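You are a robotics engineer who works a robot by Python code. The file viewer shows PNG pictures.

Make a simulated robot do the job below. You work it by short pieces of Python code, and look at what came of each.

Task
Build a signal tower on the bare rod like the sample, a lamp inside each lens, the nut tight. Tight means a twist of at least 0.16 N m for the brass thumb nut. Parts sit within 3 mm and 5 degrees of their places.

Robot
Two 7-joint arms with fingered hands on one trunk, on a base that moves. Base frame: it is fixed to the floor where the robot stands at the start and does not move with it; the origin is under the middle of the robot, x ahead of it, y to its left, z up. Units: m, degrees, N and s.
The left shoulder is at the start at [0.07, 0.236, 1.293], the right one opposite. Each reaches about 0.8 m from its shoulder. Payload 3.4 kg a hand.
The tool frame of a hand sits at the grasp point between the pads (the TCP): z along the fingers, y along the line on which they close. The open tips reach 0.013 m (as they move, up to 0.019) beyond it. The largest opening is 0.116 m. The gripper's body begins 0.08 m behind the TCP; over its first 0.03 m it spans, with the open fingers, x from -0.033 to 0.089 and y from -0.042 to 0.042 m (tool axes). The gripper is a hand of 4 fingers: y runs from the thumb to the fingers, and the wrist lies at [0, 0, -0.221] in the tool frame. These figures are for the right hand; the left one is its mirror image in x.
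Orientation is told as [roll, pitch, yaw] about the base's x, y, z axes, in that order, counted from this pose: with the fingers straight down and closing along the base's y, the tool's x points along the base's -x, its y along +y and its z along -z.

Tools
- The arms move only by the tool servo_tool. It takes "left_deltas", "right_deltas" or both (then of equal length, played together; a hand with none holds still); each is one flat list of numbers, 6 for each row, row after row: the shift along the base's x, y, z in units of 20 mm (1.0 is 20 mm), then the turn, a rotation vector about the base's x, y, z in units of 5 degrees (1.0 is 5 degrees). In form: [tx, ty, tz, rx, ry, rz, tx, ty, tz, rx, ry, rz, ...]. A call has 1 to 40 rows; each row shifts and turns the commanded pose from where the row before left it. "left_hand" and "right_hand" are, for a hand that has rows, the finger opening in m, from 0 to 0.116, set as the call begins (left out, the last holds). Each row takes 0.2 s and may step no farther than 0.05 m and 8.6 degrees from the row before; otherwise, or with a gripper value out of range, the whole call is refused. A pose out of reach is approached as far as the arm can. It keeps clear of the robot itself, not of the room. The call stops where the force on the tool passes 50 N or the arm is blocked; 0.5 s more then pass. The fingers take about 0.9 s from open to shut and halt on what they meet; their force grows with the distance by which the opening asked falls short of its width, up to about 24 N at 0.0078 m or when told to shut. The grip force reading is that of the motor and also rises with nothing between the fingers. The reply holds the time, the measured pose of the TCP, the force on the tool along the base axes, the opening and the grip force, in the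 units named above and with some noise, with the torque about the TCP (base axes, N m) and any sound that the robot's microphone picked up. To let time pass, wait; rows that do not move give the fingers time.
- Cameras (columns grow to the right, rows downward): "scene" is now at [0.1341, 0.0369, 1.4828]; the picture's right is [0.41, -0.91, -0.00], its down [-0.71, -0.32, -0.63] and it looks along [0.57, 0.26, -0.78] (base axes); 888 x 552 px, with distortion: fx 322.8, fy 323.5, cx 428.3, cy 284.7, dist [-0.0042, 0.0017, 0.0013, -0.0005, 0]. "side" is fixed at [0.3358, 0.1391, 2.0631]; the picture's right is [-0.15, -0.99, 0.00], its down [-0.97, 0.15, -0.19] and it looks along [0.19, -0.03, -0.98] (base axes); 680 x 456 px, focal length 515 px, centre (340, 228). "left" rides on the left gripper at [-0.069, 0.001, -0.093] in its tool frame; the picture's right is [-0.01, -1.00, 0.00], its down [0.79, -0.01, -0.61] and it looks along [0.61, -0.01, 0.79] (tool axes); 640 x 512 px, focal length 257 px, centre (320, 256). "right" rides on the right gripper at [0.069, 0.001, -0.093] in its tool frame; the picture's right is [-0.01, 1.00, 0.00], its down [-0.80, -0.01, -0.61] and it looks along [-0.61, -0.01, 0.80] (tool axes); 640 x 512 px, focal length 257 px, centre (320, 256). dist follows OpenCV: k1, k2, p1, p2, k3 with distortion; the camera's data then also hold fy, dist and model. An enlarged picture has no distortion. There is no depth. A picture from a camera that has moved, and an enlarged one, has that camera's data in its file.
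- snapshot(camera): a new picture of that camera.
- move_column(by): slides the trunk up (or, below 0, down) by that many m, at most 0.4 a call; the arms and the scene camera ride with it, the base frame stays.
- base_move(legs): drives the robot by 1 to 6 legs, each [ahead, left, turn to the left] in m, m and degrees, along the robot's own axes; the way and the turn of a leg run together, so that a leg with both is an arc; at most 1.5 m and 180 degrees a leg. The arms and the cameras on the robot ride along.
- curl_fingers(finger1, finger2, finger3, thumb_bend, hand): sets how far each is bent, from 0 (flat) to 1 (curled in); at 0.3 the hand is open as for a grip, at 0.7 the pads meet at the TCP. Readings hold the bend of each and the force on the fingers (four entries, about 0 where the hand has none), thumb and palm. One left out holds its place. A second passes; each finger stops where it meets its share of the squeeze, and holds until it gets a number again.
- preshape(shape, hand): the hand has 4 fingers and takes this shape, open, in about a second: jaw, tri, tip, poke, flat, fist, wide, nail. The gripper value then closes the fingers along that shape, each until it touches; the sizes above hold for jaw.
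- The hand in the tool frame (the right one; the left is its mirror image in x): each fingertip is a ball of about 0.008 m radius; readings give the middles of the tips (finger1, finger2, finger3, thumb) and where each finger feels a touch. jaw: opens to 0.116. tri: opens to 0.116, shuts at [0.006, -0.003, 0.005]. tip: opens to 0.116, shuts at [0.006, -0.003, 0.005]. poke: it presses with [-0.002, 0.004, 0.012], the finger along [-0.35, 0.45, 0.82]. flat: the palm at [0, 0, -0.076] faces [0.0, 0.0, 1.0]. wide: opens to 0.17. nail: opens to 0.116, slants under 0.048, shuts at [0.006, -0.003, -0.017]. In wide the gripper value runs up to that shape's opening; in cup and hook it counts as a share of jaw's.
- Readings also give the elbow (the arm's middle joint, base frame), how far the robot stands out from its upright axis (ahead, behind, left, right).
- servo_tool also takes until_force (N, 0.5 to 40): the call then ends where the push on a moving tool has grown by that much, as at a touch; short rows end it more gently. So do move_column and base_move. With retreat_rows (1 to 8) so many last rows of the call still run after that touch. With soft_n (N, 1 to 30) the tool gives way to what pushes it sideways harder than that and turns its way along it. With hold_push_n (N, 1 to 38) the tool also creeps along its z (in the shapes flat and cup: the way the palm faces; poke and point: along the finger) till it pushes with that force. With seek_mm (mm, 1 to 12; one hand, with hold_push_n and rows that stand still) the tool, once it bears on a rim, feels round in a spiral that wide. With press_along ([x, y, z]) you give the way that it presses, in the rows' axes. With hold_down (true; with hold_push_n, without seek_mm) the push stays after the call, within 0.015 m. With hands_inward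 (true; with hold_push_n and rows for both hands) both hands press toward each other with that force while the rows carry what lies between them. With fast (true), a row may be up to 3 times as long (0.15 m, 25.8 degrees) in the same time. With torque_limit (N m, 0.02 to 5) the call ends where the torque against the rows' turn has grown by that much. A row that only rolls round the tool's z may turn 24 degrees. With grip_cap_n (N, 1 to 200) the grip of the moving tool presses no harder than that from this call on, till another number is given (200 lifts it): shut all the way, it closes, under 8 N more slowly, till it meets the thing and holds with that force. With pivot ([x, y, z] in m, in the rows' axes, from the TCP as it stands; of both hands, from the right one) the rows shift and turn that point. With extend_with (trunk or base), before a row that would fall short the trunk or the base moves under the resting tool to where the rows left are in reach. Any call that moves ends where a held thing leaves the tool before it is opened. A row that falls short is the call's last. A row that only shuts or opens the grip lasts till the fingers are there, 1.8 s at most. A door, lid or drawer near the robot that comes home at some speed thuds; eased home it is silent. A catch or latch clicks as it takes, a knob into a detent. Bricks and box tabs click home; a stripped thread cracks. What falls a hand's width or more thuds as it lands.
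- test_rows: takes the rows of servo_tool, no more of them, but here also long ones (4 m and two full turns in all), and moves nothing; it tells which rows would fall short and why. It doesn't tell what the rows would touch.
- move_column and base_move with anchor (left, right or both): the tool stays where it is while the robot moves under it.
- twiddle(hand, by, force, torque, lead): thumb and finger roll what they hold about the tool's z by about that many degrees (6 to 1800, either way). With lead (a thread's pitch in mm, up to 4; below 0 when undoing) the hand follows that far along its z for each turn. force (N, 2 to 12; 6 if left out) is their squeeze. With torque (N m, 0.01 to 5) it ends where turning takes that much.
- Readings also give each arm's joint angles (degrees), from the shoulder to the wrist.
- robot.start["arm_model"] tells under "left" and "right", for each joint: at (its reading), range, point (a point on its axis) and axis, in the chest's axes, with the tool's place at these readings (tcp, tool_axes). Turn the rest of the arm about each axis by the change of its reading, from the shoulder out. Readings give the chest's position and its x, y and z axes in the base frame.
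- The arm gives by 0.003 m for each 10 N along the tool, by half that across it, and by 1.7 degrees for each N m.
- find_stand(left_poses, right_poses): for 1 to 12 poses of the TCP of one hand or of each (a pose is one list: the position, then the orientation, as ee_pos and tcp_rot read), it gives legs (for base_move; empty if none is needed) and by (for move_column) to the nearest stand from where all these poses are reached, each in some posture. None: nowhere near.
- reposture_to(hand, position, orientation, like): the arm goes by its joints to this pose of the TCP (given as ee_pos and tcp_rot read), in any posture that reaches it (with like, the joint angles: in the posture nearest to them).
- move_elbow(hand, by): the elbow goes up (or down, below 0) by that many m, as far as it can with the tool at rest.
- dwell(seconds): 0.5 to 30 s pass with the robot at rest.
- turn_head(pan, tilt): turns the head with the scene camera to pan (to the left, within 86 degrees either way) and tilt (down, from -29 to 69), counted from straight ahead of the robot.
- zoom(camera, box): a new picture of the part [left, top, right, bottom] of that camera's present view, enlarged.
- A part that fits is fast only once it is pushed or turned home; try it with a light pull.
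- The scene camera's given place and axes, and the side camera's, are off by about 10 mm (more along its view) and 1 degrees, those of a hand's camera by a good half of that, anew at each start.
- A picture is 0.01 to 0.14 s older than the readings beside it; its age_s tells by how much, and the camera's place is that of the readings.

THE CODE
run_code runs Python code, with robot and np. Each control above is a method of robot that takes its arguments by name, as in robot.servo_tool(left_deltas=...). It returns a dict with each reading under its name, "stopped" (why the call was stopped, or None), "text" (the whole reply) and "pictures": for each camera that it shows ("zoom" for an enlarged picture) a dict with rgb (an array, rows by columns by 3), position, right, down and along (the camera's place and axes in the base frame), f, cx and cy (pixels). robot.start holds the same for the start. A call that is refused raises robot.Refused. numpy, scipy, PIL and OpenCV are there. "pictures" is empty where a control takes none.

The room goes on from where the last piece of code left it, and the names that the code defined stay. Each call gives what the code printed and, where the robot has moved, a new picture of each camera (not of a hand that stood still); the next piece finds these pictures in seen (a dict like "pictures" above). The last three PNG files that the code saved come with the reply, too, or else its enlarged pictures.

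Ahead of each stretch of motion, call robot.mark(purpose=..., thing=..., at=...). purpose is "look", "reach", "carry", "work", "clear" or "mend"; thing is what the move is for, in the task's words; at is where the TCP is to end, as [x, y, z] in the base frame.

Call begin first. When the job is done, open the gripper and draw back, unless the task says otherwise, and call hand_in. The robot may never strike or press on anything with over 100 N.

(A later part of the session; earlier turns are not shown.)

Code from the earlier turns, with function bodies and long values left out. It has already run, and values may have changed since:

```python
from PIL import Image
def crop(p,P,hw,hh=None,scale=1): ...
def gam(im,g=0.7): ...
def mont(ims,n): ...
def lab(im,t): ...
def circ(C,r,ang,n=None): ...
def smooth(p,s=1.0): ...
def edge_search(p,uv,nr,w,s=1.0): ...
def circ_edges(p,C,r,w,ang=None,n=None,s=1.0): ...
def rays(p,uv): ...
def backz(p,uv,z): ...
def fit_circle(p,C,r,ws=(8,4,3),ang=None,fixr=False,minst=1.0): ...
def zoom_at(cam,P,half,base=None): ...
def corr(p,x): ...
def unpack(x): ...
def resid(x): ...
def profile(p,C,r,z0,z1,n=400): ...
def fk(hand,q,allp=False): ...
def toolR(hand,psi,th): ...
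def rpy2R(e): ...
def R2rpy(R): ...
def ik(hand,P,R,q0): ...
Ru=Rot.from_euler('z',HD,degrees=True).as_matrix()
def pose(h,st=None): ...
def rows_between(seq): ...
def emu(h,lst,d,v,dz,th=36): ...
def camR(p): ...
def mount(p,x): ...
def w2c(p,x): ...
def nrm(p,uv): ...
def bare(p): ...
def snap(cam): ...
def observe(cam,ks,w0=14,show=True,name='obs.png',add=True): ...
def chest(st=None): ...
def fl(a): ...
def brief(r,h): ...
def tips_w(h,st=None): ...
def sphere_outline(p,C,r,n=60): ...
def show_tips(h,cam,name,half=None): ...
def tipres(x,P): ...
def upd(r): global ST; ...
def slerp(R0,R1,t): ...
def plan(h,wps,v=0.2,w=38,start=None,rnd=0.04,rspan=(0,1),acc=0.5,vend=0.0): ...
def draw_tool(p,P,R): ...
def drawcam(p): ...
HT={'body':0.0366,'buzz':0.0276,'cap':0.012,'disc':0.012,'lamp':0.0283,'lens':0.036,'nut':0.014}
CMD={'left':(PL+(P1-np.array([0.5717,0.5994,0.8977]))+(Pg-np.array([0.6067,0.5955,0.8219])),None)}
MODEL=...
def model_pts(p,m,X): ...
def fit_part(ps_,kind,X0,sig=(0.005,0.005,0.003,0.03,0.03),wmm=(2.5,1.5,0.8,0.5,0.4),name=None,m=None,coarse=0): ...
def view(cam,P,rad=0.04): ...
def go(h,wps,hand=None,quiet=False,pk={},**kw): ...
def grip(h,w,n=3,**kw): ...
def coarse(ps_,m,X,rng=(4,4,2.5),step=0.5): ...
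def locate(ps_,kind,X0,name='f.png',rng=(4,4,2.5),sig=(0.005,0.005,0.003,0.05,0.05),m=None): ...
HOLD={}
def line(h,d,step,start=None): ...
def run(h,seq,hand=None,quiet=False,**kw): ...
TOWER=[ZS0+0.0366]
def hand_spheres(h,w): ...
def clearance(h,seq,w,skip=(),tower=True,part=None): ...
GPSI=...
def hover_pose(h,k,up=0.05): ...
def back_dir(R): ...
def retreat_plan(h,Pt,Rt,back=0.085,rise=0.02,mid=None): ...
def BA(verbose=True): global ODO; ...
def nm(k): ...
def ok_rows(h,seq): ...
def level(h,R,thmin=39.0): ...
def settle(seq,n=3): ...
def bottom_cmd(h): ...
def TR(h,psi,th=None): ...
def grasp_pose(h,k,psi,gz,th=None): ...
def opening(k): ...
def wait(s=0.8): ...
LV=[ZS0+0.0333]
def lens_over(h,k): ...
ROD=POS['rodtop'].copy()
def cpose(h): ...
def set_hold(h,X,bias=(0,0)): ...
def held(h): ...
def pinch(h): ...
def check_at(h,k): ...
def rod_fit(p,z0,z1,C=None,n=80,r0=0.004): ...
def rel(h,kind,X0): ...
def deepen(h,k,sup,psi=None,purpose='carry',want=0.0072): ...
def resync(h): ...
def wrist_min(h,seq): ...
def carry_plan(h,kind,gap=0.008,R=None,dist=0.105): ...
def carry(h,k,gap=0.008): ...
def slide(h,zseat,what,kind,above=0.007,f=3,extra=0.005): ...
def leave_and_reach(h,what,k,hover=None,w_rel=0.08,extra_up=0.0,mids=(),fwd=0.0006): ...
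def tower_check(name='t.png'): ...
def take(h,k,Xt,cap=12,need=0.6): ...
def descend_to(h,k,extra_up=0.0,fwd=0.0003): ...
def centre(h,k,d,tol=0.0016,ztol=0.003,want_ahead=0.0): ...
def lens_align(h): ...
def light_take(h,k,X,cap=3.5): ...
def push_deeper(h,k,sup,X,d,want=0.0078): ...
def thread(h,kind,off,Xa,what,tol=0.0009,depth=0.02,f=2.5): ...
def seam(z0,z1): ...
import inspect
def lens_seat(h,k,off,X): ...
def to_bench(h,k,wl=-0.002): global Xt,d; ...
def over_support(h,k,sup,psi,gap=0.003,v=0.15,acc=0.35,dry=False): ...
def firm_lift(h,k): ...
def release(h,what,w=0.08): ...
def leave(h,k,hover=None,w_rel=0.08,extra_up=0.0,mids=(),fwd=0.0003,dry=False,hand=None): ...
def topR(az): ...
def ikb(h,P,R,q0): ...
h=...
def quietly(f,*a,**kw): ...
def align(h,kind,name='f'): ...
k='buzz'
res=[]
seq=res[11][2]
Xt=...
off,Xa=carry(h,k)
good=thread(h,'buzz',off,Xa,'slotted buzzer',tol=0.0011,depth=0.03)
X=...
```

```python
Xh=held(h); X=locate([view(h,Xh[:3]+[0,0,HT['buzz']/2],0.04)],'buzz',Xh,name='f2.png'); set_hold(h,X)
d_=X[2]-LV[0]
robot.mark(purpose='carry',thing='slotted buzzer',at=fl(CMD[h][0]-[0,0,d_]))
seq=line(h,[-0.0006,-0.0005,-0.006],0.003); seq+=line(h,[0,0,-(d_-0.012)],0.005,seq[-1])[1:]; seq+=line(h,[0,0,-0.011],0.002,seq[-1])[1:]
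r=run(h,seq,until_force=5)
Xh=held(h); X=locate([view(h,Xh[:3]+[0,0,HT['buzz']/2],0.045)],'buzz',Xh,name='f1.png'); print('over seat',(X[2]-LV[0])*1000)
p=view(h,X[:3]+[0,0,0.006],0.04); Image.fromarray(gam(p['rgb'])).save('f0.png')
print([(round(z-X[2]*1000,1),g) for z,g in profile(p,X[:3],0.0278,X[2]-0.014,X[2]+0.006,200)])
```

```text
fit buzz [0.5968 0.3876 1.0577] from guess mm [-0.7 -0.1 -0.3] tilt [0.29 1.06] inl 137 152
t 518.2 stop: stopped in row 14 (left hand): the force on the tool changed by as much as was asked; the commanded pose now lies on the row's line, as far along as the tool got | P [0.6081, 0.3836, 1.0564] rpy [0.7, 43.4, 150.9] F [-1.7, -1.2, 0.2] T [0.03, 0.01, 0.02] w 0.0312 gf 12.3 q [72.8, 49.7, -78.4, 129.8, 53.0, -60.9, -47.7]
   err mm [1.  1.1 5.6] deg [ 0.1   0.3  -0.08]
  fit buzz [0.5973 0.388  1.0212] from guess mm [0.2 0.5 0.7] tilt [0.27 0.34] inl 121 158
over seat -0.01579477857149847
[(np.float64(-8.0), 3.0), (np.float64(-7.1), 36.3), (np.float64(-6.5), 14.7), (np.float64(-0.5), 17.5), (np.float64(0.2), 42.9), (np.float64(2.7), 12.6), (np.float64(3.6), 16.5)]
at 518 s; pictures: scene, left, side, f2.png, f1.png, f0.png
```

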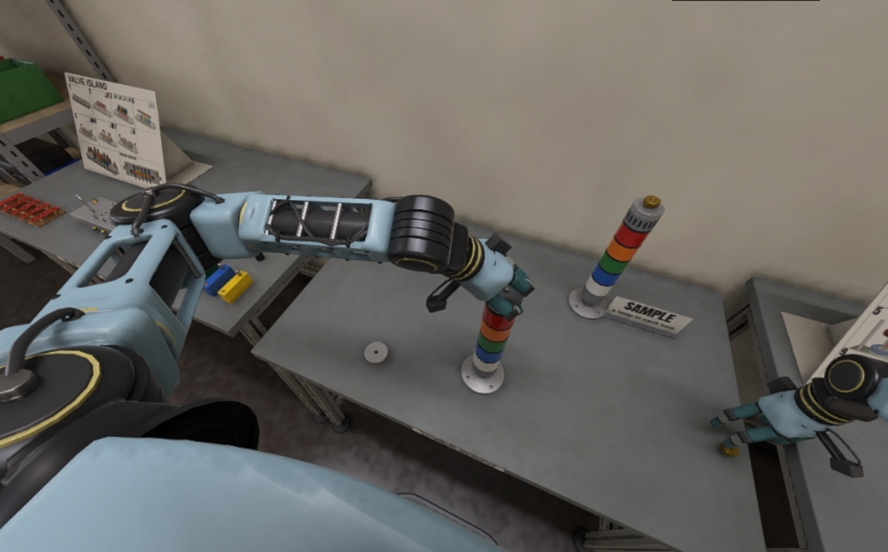

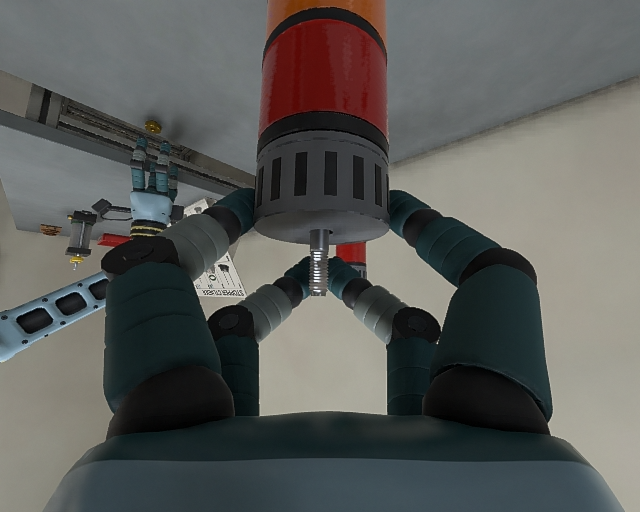

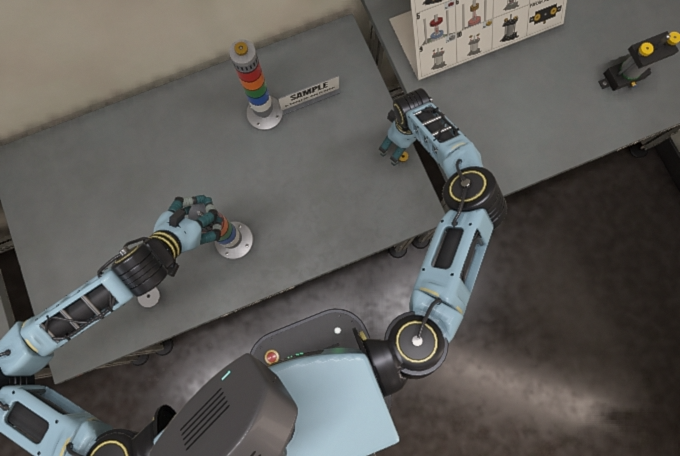

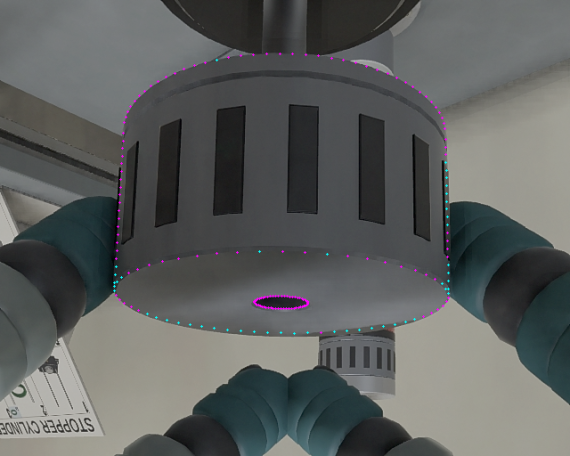

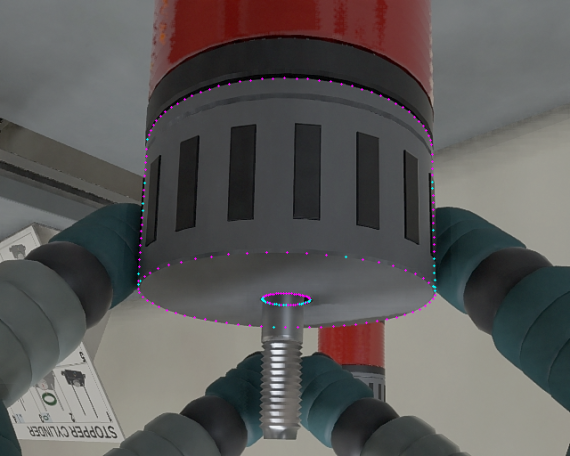

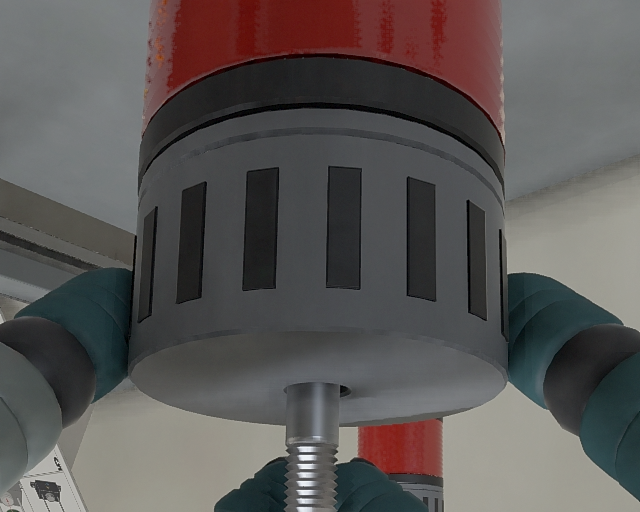

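```python
TOWER[0]=LV[0]+0.0276; k='cap'; GPSI['cap']=-25
Pg,Rg=grasp_pose(h,k,GPSI[k],0.0135); P,R=CMD[h]; res=[]
for back,rise in((0.06,-0.04),(0.065,-0.055),(0.07,-0.07)):
    for m in(None,(-0.01,0.13,0.92),(0.0,0.15,0.9),(-0.01,0.19,0.87)):
        w1=P+back_dir(R)*back+[0,0,rise]
        s_=plan(h,[(w1,None)]+([(np.r_[ROD[:2],0]+Ru@np.array(m),None)] if m else [])+[(Pg+[0,0,0.04],None),(Pg,Rg)],start=CMD[h],v=0.16,rspan=(0.25,0.85),rnd=0.025,acc=0.35)
        c=quietly(clearance,h,s_,0.08); wm=wrist_min(h,s_); res.append((c,wm,s_)); print(back,rise,m,round(c*1000,1),round(wm,3))
```

```text
0.06 -0.04 None 9.9 0.253
0.06 -0.04 (-0.01, 0.13, 0.92) 10.0 0.256
0.06 -0.04 (0.0, 0.15, 0.9) 10.0 0.257
0.06 -0.04 (-0.01, 0.19, 0.87) 10.0 0.255
0.065 -0.055 None 10.1 0.254
0.065 -0.055 (-0.01, 0.13, 0.92) 10.2 0.257
0.065 -0.055 (0.0, 0.15, 0.9) 10.2 0.257
0.065 -0.055 (-0.01, 0.19, 0.87) 10.2 0.256
0.07 -0.07 None 10.2 0.255
0.07 -0.07 (-0.01, 0.13, 0.92) 10.3 0.259
0.07 -0.07 (0.0, 0.15, 0.9) 10.3 0.259
0.07 -0.07 (-0.01, 0.19, 0.87) 10.3 0.258
at 518 s; pictures: none, as the robot has not moved
```

```python
seq=res[10][2]
if clearance(h,seq,0.08)>0.005 and ok_rows(h,seq):
    release(h,'slotted buzzer')
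    p=view(h,X[:3]+[0,0,0.006],0.04); Image.fromarray(gam(p['rgb'])).save('f1.png')
    print([(round(z-X[2]*1000,1),g) for z,g in profile(p,X[:3],0.0278,X[2]-0.014,X[2]+0.006,200)])
    XB=locate([view(h,X[:3]+[0,0,0.014],0.045)],'buzz',X[:3],name='f2.png')
    robot.mark(purpose='reach',thing=nm(k),at=fl(seq[-1][0])); r=run(h,seq); wait(0.5); Xt,d=check_at(h,k)
```

```text
clear [('tower', 10), ('cap', 11), ('rod', 34), ('foot', 138)]
  test: every row is in reach
   tips [[-0.0191, 0.0487, 0.0052], [0.0185, 0.0483, 0.0052], [0.0189, -0.0485, 0.005], [-0.0185, -0.0487, 0.0032]] [0.1, 0.1, 0.0, 0.0, 0.0, 0.1]
[(np.float64(-7.6), 6.7), (np.float64(-6.9), 17.9), (np.float64(-6.1), 6.5), (np.float64(-0.5), 6.4), (np.float64(0.3), 23.0), (np.float64(2.9), 7.2), (np.float64(3.8), 8.6)]
  fit buzz [0.5966 0.387  1.0213] from guess mm [-0.7 -1.   0.1] tilt [0.32 0.42] inl 127 165
t 523.5 stop: None | P [0.4983, 0.6185, 0.7669] rpy [0.3, 44.2, 167.5] F [-0.2, 0.1, -0.3] T [0.02, -0.03, 0.01] w 0.0807 gf 0.1 q [19.8, 73.5, -76.5, 107.1, -25.9, -16.6, 0.2]
   err mm [ 1.3  2.5 -1.7] deg [-0.25 -0.15 -0.21]
  fit cap [0.4873 0.6186 0.7385] from guess mm [0.2 0.3 0.2] tilt [-0.03 -0.06] inl 161 189
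  pinch-part: ahead 1.4 left 0.7 up 11.6
at 524 s; pictures: scene, left, side, f1.png, f2.png, f0.png
```

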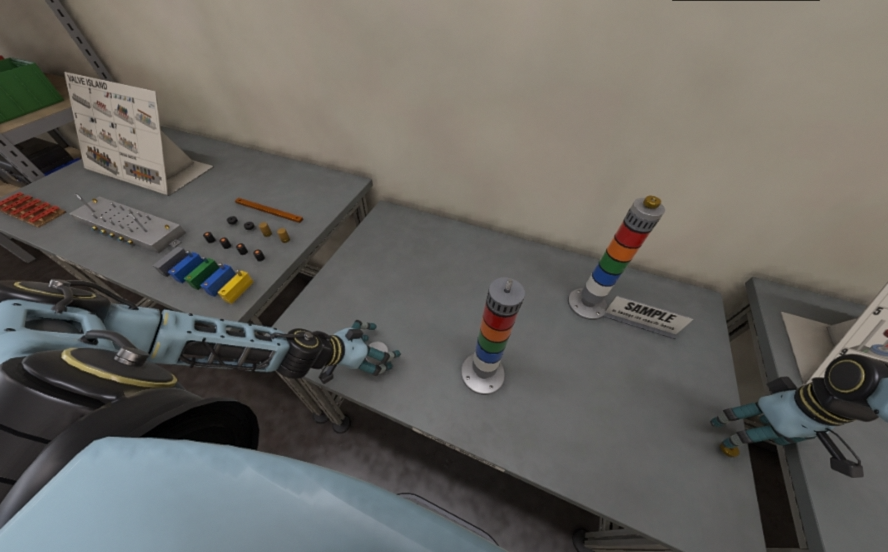

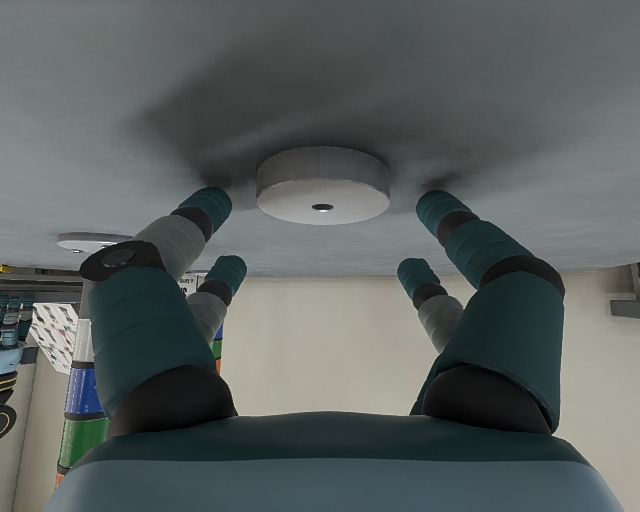

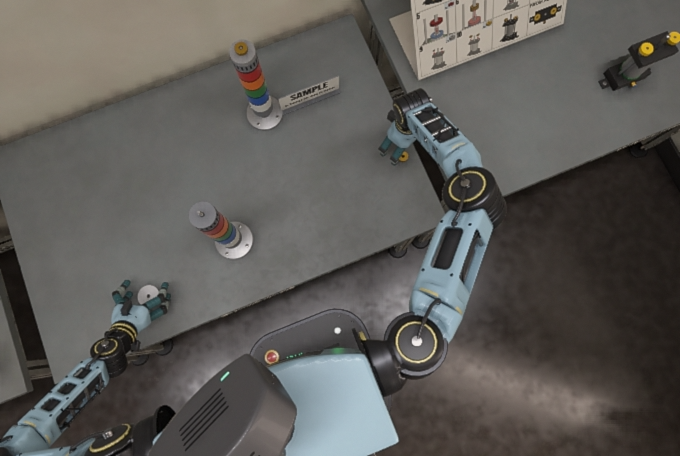

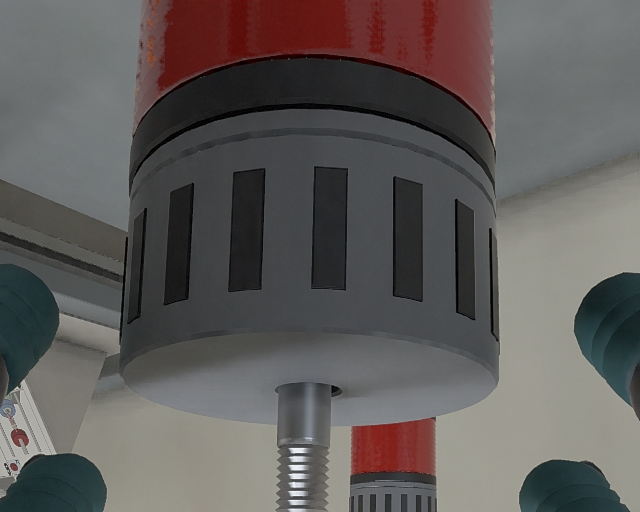

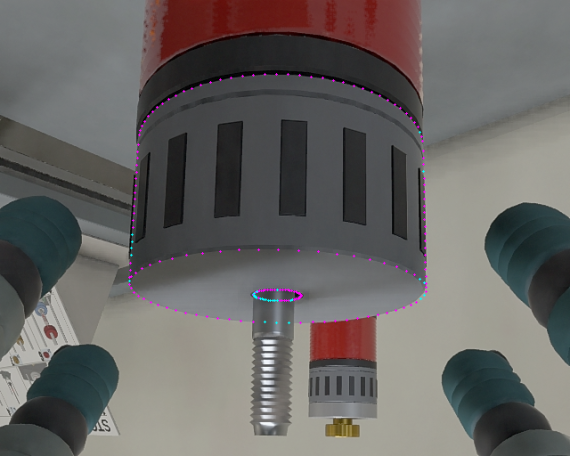

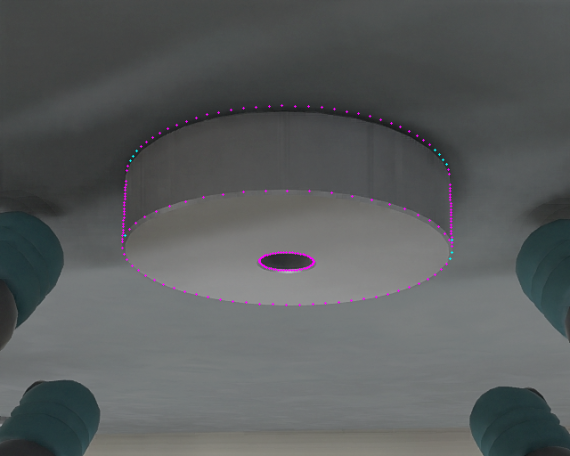

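```python
X,d=to_bench(h,k,wl=0.001)
X=take(h,k,X,cap=8)
X,d=rel(h,'cap',X); set_hold(h,X)
```

```text
fit cap [0.4873 0.6186 0.7385] from guess mm [0.2 0.3 0.2] tilt [-0.04 -0.05] inl 162 189
  pinch-part: ahead 1.4 left 0.7 up 11.6
t 525.7 stop: stopped in row 6 (left hand): the force on the tool changed by as much as was asked; the commanded pose now lies on the row's line, as far along as the tool got | P [0.4962, 0.6179, 0.766] rpy [0.1, 44.2, 167.3] F [-0.8, 0.3, 2.8] T [0.12, 0.01, 0.04] w 0.0818 gf 0.0 q [19.3, 73.4, -76.3, 106.8, -26.5, -16.6, 0.5]
   err mm [0.2 1.3 3.5] deg [-0.11 -0.18 -0.27]
  mean F [-0.34, 0.7, 2.4]
  fit cap [0.486  0.6183 0.7374] from guess mm [-1.3 -0.3 -1. ] tilt [-0.12 -0.34] inl 152 188
  pinch-part: ahead 0.38 left 0.96 up 10.34 in tool [-25.94   0.72  11.69]
   [[-0.0191, 0.0447, 0.0046], [0.0189, 0.0421, 0.0055], [0.0192, -0.0422, 0.0052], [-0.0178, -0.0451, 0.0045]] [1.7, 0.0, 0.0, 0.1, 1.2, 0.0] [[-0.0232, 0.0495, 0.0123], None, None, [-0.0224, -0.05, 0.0136]] [-0.5, -0.3, 3.2]
   tips [[-0.0187, 0.0318, 0.004], [0.0189, 0.018, 0.0019], [0.0193, -0.0176, 0.0019], [-0.0183, -0.032, 0.004]] [11.3, 0.1, 0.1, 0.1, 9.0, 0.0]
  forces [11.5, 0.0, 0.1, 0.0, 9.4, 0.0] gf 8.2 F [0.14, 0.08, 2.65] tips [-0.0187, 0.0318, 0.004] [-0.0183, -0.032, 0.004]
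  fit cap [0.4866 0.6196 0.7382] from guess mm [-0.3  0.   0.8] tilt [ 0.01 -0.23] inl 127 156
  pinch-part [ 0.3 -0.  10.8]
  fit cap [0.4866 0.6196 0.7382] from guess mm [ 0. -0. -0.] tilt [ 0.08 -0.31] inl 134 157
  pinch-part: ahead 0.26 left 0.06 up 10.85 in tool [-26.24  -0.1   11.6 ]
   [[-0.0187, 0.0318, 0.004], [0.019, 0.0155, 0.0024], [0.0192, -0.0156, 0.0022], [-0.0183, -0.032, 0.004]] [11.5, 0.0, 0.1, 0.0, 9.4, 0.0] [[-0.0205, 0.0281, 0.0064], None, None, [-0.0177, -0.0267, 0.0047]] [0.2, -0.3, 2.4]
at 528 s; pictures: scene, left, side, f1.png, f0.png
```

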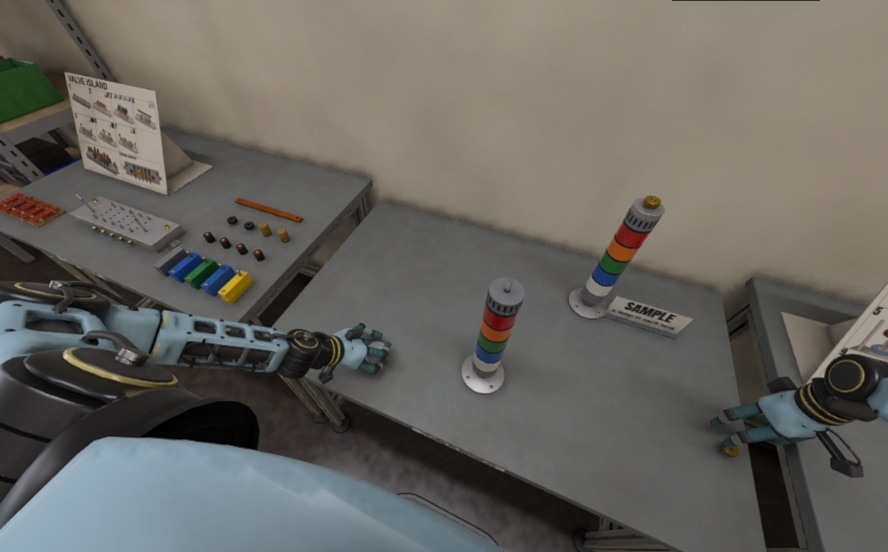

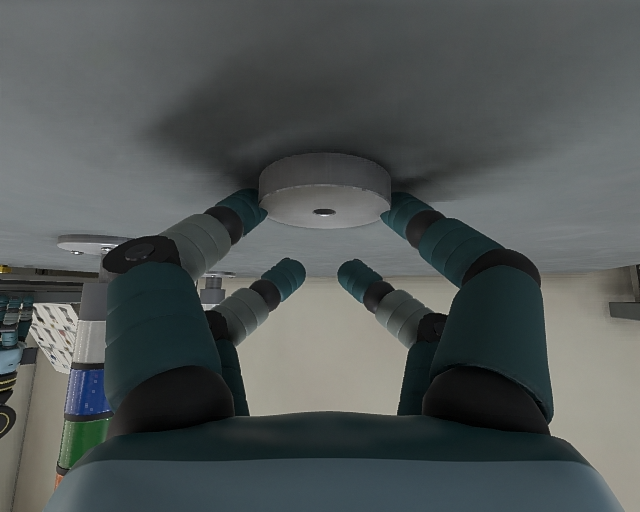

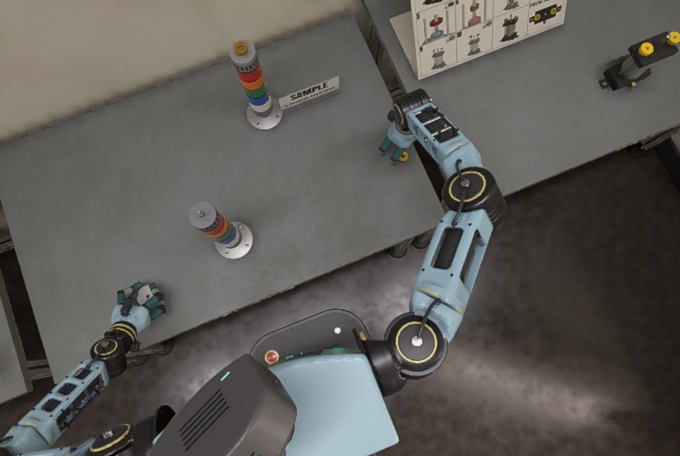

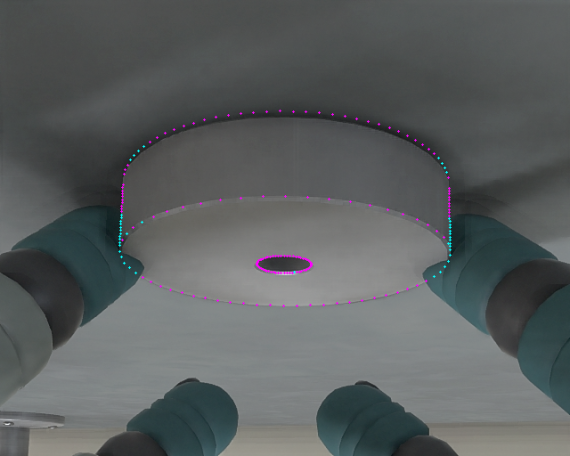

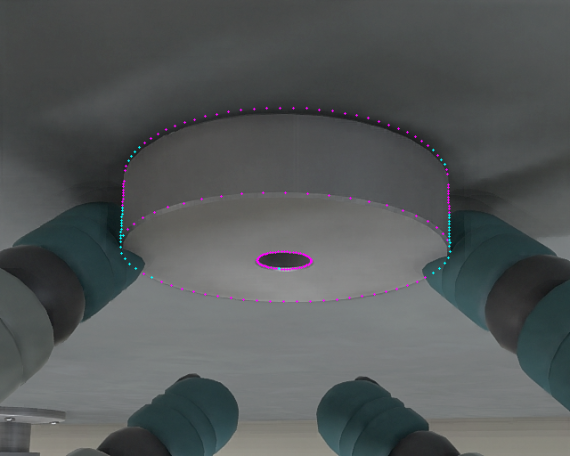

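```python
H0=HOLD[h][0].copy()
robot.mark(purpose='carry',thing=nm(k),at=fl(CMD[h][0]+[0,0,0.009]))
r=run(h,line(h,[0,0,0.009],0.003)); r=wait(1.0)
X,d=rel(h,'cap',held(h)); set_hold(h,X); print('drift',((HOLD[h][0]-H0)*1000).round(2),'depth',(H0@HOLD[h][1]*1000).round(2),(HOLD[h][0]@HOLD[h][1]*1000).round(2))
```

```text
t 529.1 stop: None | P [0.4967, 0.6182, 0.7734] rpy [0.1, 44.2, 167.4] F [1.0, -0.4, -1.4] T [-0.02, 0.02, -0.02] w 0.0418 gf 8.0 q [20.2, 74.7, -76.8, 108.5, -24.8, -16.8, -0.5]
   err mm [ 0.7  1.6 -1.6] deg [-0.11 -0.18 -0.17]
  fit cap [0.4866 0.6192 0.7452] from guess mm [ 1.2 -0.4 -0.6] tilt [0.27 0.91] inl 133 144
  pinch-part: ahead -0.98 left 0.11 up 11.46 in tool [-25.78  -0.03  12.9 ]
   [[-0.0187, 0.0318, 0.004], [0.019, 0.0155, 0.0024], [0.0192, -0.0156, 0.0022], [-0.0183, -0.032, 0.004]] [9.0, 0.0, 0.1, 0.0, 8.9, 0.1] [[-0.0186, 0.026, 0.0041], None, None, [-0.0184, -0.0265, 0.0049]] [0.9, -0.4, -1.0]
drift [0.47 0.08 1.3 ] depth -26.78 -27.37
at 530 s; pictures: scene, left, side, f0.png
```

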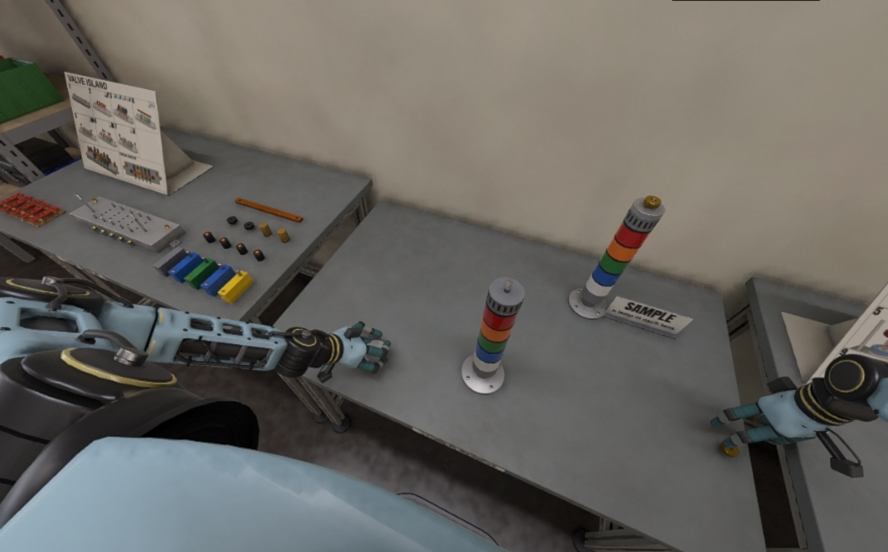

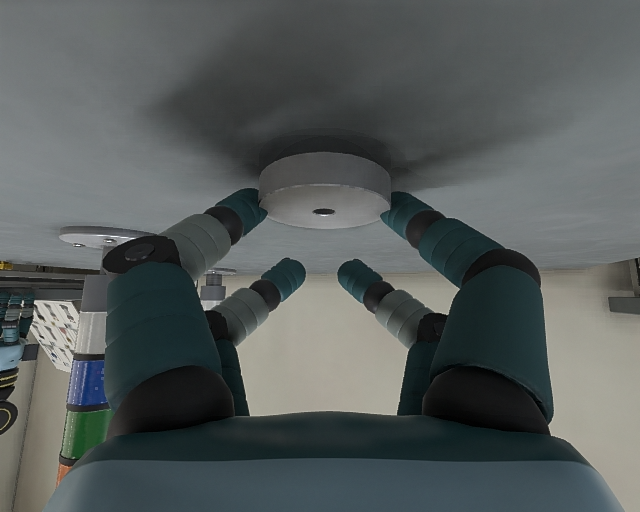

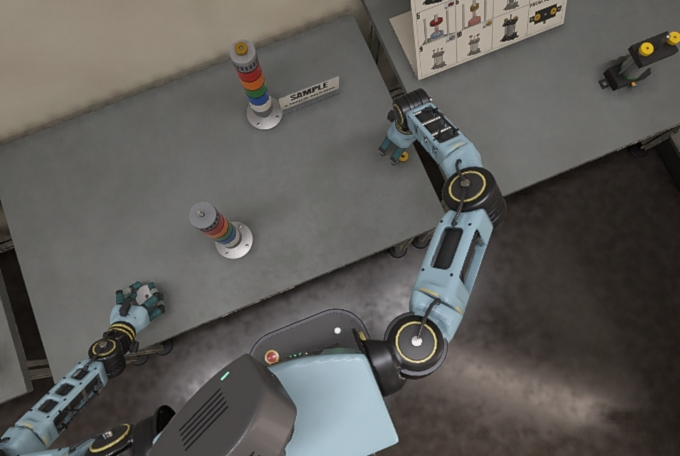

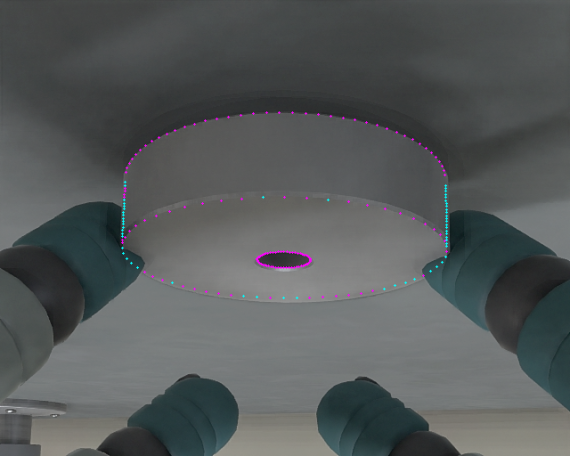

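```python
print(MODEL['cap'],MODEL['buzz'],MODEL['lamp'],MODEL.get('nut'))
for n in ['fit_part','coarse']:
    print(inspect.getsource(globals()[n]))
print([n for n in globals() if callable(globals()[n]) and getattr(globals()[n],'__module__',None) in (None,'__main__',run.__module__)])
p=view(h,X[:3]+[0,0,0.006],0.031); Image.fromarray(gam(p['rgb'])).save('c.png')
```

```text
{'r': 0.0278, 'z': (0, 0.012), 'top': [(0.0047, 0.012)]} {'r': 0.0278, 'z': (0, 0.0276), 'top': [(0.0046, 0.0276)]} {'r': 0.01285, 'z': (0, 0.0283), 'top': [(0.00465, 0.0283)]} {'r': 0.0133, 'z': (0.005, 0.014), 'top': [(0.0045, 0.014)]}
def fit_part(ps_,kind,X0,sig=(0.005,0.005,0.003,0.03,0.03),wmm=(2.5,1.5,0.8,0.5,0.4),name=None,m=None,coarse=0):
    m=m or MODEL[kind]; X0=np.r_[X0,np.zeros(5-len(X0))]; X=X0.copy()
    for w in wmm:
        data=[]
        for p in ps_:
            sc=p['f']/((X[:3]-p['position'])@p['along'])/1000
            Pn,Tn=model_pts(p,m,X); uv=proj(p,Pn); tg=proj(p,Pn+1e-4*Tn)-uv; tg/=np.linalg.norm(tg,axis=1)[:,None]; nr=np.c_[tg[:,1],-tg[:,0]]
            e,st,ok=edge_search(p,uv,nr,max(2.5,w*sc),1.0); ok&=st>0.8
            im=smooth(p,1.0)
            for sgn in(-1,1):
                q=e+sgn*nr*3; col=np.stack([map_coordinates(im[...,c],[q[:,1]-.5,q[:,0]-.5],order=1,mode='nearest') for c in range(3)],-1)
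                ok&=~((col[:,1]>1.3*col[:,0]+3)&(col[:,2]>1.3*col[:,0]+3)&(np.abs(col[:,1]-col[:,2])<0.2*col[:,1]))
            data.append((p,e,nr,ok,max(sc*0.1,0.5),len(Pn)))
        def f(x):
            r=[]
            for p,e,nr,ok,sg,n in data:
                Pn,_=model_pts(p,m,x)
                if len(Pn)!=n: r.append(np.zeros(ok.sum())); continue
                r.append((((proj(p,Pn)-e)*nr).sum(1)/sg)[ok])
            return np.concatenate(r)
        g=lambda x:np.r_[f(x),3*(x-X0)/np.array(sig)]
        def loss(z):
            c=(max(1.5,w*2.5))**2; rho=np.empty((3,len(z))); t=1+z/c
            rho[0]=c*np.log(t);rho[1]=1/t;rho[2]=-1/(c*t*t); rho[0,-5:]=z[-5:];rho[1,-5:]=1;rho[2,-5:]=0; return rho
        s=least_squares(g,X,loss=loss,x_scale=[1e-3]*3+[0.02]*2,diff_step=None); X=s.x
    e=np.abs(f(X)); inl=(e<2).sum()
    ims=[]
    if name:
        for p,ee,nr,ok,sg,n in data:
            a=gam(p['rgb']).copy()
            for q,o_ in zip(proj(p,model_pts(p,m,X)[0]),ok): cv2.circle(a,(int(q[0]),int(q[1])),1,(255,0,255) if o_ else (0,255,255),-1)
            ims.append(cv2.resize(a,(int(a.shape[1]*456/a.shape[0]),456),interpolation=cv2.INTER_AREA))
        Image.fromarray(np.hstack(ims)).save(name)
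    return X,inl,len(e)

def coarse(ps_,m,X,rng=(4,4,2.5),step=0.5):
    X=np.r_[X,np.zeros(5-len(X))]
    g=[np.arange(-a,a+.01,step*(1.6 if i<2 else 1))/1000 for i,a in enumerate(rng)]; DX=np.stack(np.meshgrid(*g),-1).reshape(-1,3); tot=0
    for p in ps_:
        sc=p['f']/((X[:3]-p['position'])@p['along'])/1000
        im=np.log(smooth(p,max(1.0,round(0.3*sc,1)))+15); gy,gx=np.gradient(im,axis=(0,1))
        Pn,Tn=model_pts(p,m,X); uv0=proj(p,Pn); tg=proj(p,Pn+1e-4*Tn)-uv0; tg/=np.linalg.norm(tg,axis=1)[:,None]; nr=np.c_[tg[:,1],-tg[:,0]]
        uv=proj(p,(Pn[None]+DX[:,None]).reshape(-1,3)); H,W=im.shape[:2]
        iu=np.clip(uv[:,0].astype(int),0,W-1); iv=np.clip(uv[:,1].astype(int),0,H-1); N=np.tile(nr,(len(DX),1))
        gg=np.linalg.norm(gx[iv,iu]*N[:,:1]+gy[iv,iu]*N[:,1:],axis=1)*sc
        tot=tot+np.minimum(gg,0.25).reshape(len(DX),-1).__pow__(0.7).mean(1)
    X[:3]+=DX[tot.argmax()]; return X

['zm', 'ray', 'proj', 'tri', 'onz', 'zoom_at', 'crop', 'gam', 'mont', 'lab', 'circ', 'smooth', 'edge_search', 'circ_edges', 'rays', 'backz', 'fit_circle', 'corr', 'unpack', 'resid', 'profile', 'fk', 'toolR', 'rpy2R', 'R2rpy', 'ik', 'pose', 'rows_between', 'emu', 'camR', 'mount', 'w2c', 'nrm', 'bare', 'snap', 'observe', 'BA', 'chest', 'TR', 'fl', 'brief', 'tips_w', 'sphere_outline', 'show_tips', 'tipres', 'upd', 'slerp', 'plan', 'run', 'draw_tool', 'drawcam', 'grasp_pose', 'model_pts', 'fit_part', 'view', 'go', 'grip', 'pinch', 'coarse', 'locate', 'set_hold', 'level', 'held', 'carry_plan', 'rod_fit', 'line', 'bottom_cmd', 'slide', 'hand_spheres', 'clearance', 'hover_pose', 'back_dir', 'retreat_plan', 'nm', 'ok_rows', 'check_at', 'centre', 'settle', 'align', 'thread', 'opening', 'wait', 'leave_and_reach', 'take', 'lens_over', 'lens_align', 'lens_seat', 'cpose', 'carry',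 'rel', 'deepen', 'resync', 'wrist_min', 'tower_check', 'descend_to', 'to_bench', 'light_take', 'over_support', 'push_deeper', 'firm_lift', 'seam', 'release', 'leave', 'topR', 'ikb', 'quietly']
at 530 s; pictures: c.png
```

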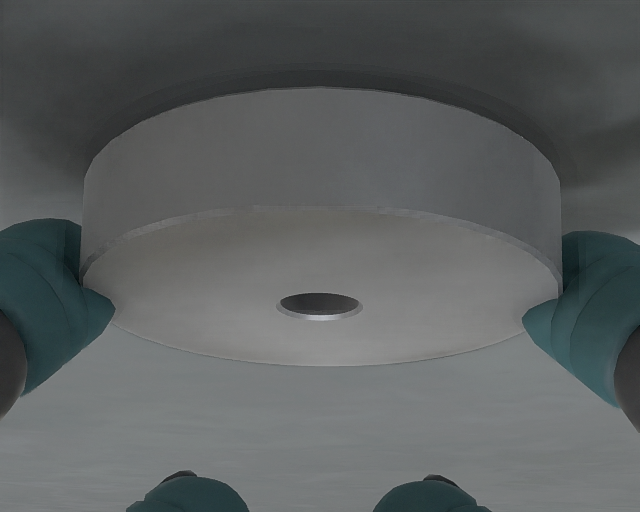

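```python
for z1 in(0.0110,0.0113,0.0116):
    m={'r':0.0278,'z':(0.0005,z1),'top':[(0.0046,z1)]}
    X1=locate([p],'cap',held(h),name='f%d.png'%round((z1-0.011)/0.0003),m=m); P,R=cpose(h); print(z1,(R.T@(X1[:3]-P)*1000).round(2),((pinch(h)-X1[:3])*1000).round(2))
```

```text
fit cap [0.485  0.6195 0.7467] from guess mm [-1.6  0.4  1.5] tilt [-0.01 -1.24] inl 116 126
0.011 [-25.91  -0.04  10.73] [ 0.63 -0.04  9.99]
  fit cap [0.485  0.6195 0.7465] from guess mm [-1.7  0.4  1.3] tilt [ 0.1  -0.68] inl 139 158
0.0113 [-26.07  -0.03  10.77] [ 0.72 -0.05 10.13]
  fit cap [0.4853 0.6195 0.7462] from guess mm [-1.4  0.3  1. ] tilt [ 0.17 -0.58] inl 153 162
0.0116 [-26.08  -0.05  11.21] [ 4.200e-01 -1.000e-02  1.046e+01]
at 530 s; pictures: f0.png, f1.png, f2.png
```

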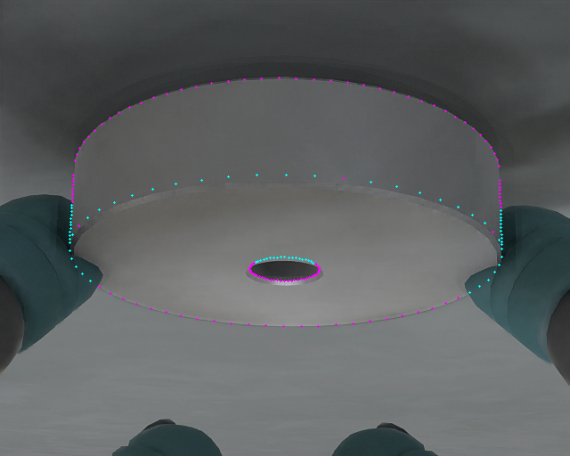

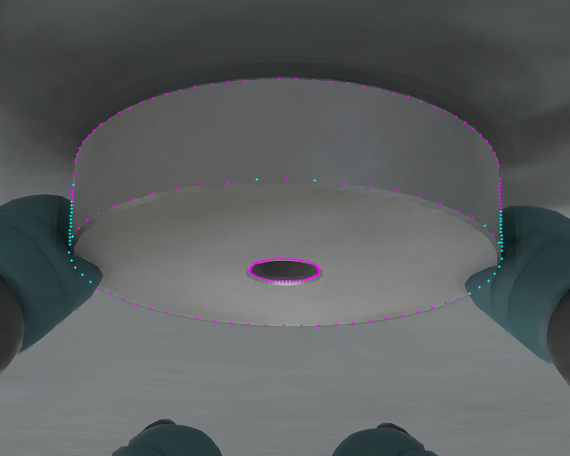

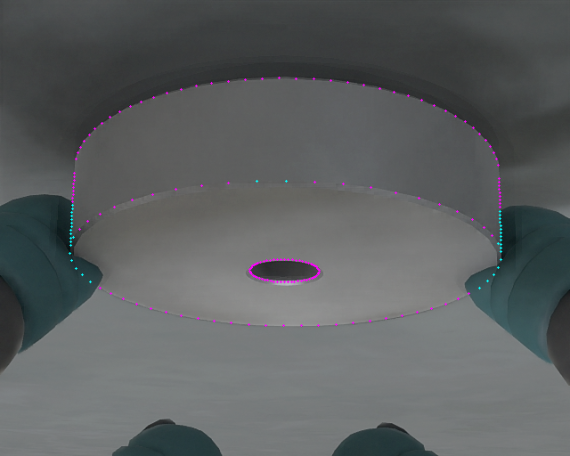

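```python
MODEL['cap']={'r':0.0278,'z':(0.0005,0.0116),'top':[(0.0046,0.0116)]}; set_hold(h,X1)
src=inspect.getsource(align).replace("z0=max(ROD[2]-0.06,TOWER[0]+0.008); z1=max(ROD[2]-0.02,z0+0.008)","z0=TOWER[0]+0.002; z1=TOWER[0]+0.0075")
exec(src)
off,Xa=carry(h,k)
```

```text
lean 43.6
  wrist near 0.244
  wrist near 0.261
  clear [('rod', 13), ('tower', 32), ('foot', 157), ('sample', 292)]
  test: every row is in reach
  wrist 0.278
t 534.2 stop: None | P [0.6097, 0.3833, 1.1077] rpy [0.9, 43.8, 150.9] F [0.1, -0.1, -0.9] T [-0.02, 0.05, -0.02] w 0.0419 gf 8.1 q [74.8, 48.3, -69.8, 130.0, 61.2, -67.7, -50.2]
   err mm [3.2 0.8 0.4] deg [-0.22 -0.1  -0.22]
  forces [8.6, 0.1, 0.0, 0.0, 8.6, 0.0]
  fit cap [0.599  0.3875 1.0786] from guess mm [ 0.3 -0.1 -0.1] tilt [-0.24 -0.23] inl 142 156
  scene rod fit poor 0.004663749285789218 0.004150943746765062 8.310613355609527e-05
  fit cap [0.5991 0.3883 1.0782] from guess mm [ 0.1  0.7 -0.4] tilt [-0.14 -0.22] inl 93 121
  rod lat hand -0.88 r 3.993 sd 0.03 | scene 0.08 r 4.15 sd 0.08
  offsets: hand lat 1.76 range 2.14/2.22 scene lat -0.31 -> [2.79 0.46] resid [-0.    0.    0.06 -0.01] gap 5.4
at 535 s; pictures: scene, left, side, f0.png, f1.png
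```

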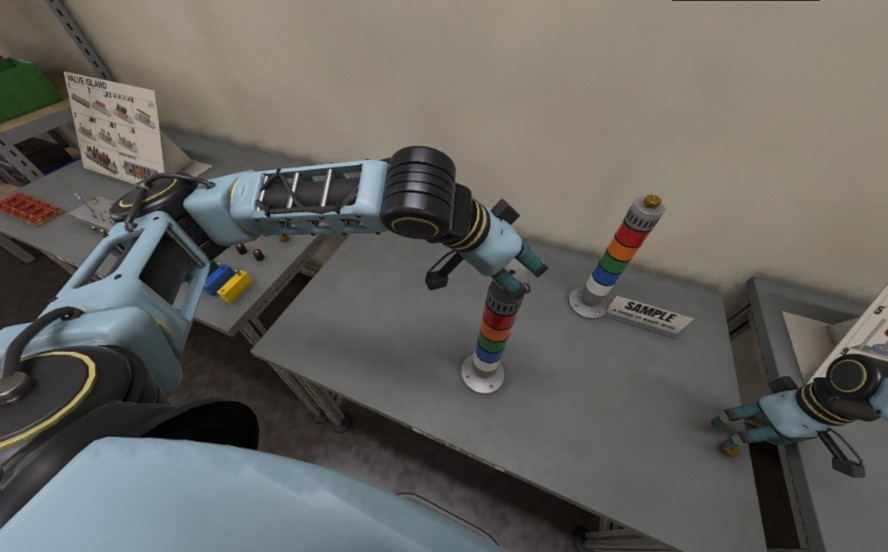

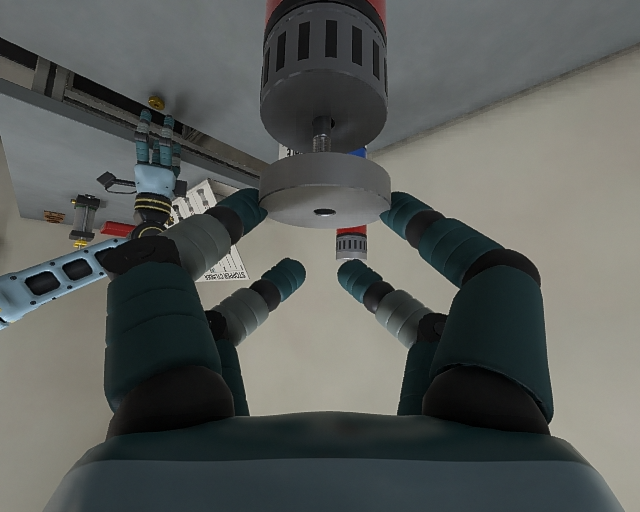

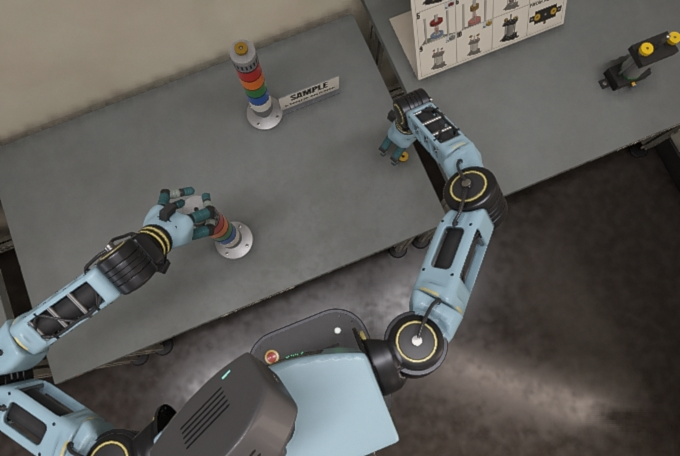

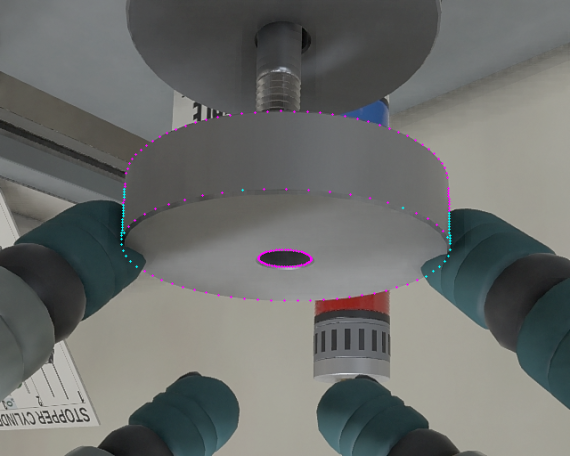

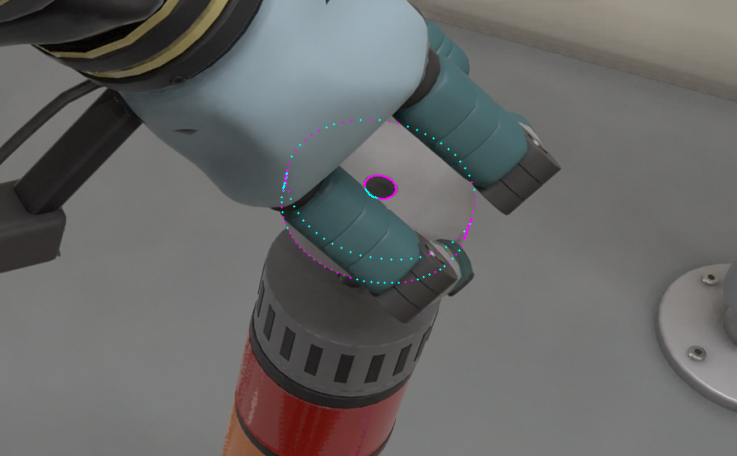

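```python
good=thread(h,'cap',off,Xa,'grey cap',tol=0.0011,depth=0.015,f=3); print(good)
if good:
    X=slide(h,TOWER[0],'grey cap','cap',f=4)
    p=view(h,X[:3]+[0,0,0.006],0.04); Image.fromarray(gam(p['rgb'])).save('f0.png')
```

```text
fit cap [0.5953 0.3883 1.0776] from guess mm [-0.1  0.   0. ] tilt [-0.32 -0.29] inl 147 158
  scene rod fit poor 0.004091236149897267 0.004210583861811007 0.00013883661673159546
  fit cap [0.5959 0.3883 1.0766] from guess mm [ 0.6 -0.1 -1. ] tilt [-0.25 -0.21] inl 108 122
  rod lat hand -0.59 r 4.027 sd 0.01 | scene 0.08 r 4.21 sd 0.14
  offsets: hand lat 0.33 range -1.49/-0.51 scene lat 0.54 -> [-0.35  0.55] resid [-0.02  0.08  0.92 -0.06] gap 4.4
t 538.4 stop: None | P [0.6052, 0.3824, 1.0847] rpy [1.0, 43.8, 150.7] F [0.4, 1.0, 0.9] T [0.02, -0.04, 0.02] w 0.0419 gf 8.1 q [72.2, 48.8, -71.6, 131.0, 57.3, -66.0, -49.3]
   err mm [ 1.1  0.7 -1.3] deg [-0.28 -0.06 -0.49]
  fit cap [0.5953 0.386  1.0587] from guess mm [-0.   0.1  0. ] tilt [-0.24 -0.39] inl 143 152
True
t 539.6 stop: stopped in row 3 (left hand): the force on the tool changed by as much as was asked; the commanded pose now lies on the row's line, as far along as the tool got | P [0.6058, 0.3827, 1.0848] rpy [0.9, 43.8, 150.7] F [0.9, 0.3, -0.6] T [0.02, -0.04, 0.0] w 0.0415 gf 8.0 q [72.1, 48.8, -71.6, 130.9, 57.2, -66.0, -49.4]
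   err mm [ 1.7  1.  14.2] deg [-0.22 -0.09 -0.42]
  fit cap [0.5965 0.3864 1.0586] from guess mm [-0.3 -0.1 -0.3] tilt [-0.37  0.53] inl 135 145
   over seat mm 9.8 9.8 [8.2, 0.0, 0.0, 0.0, 8.9, 0.0]
at 540 s; pictures: scene, left, side, f2.png, f1.png, f0.png
```

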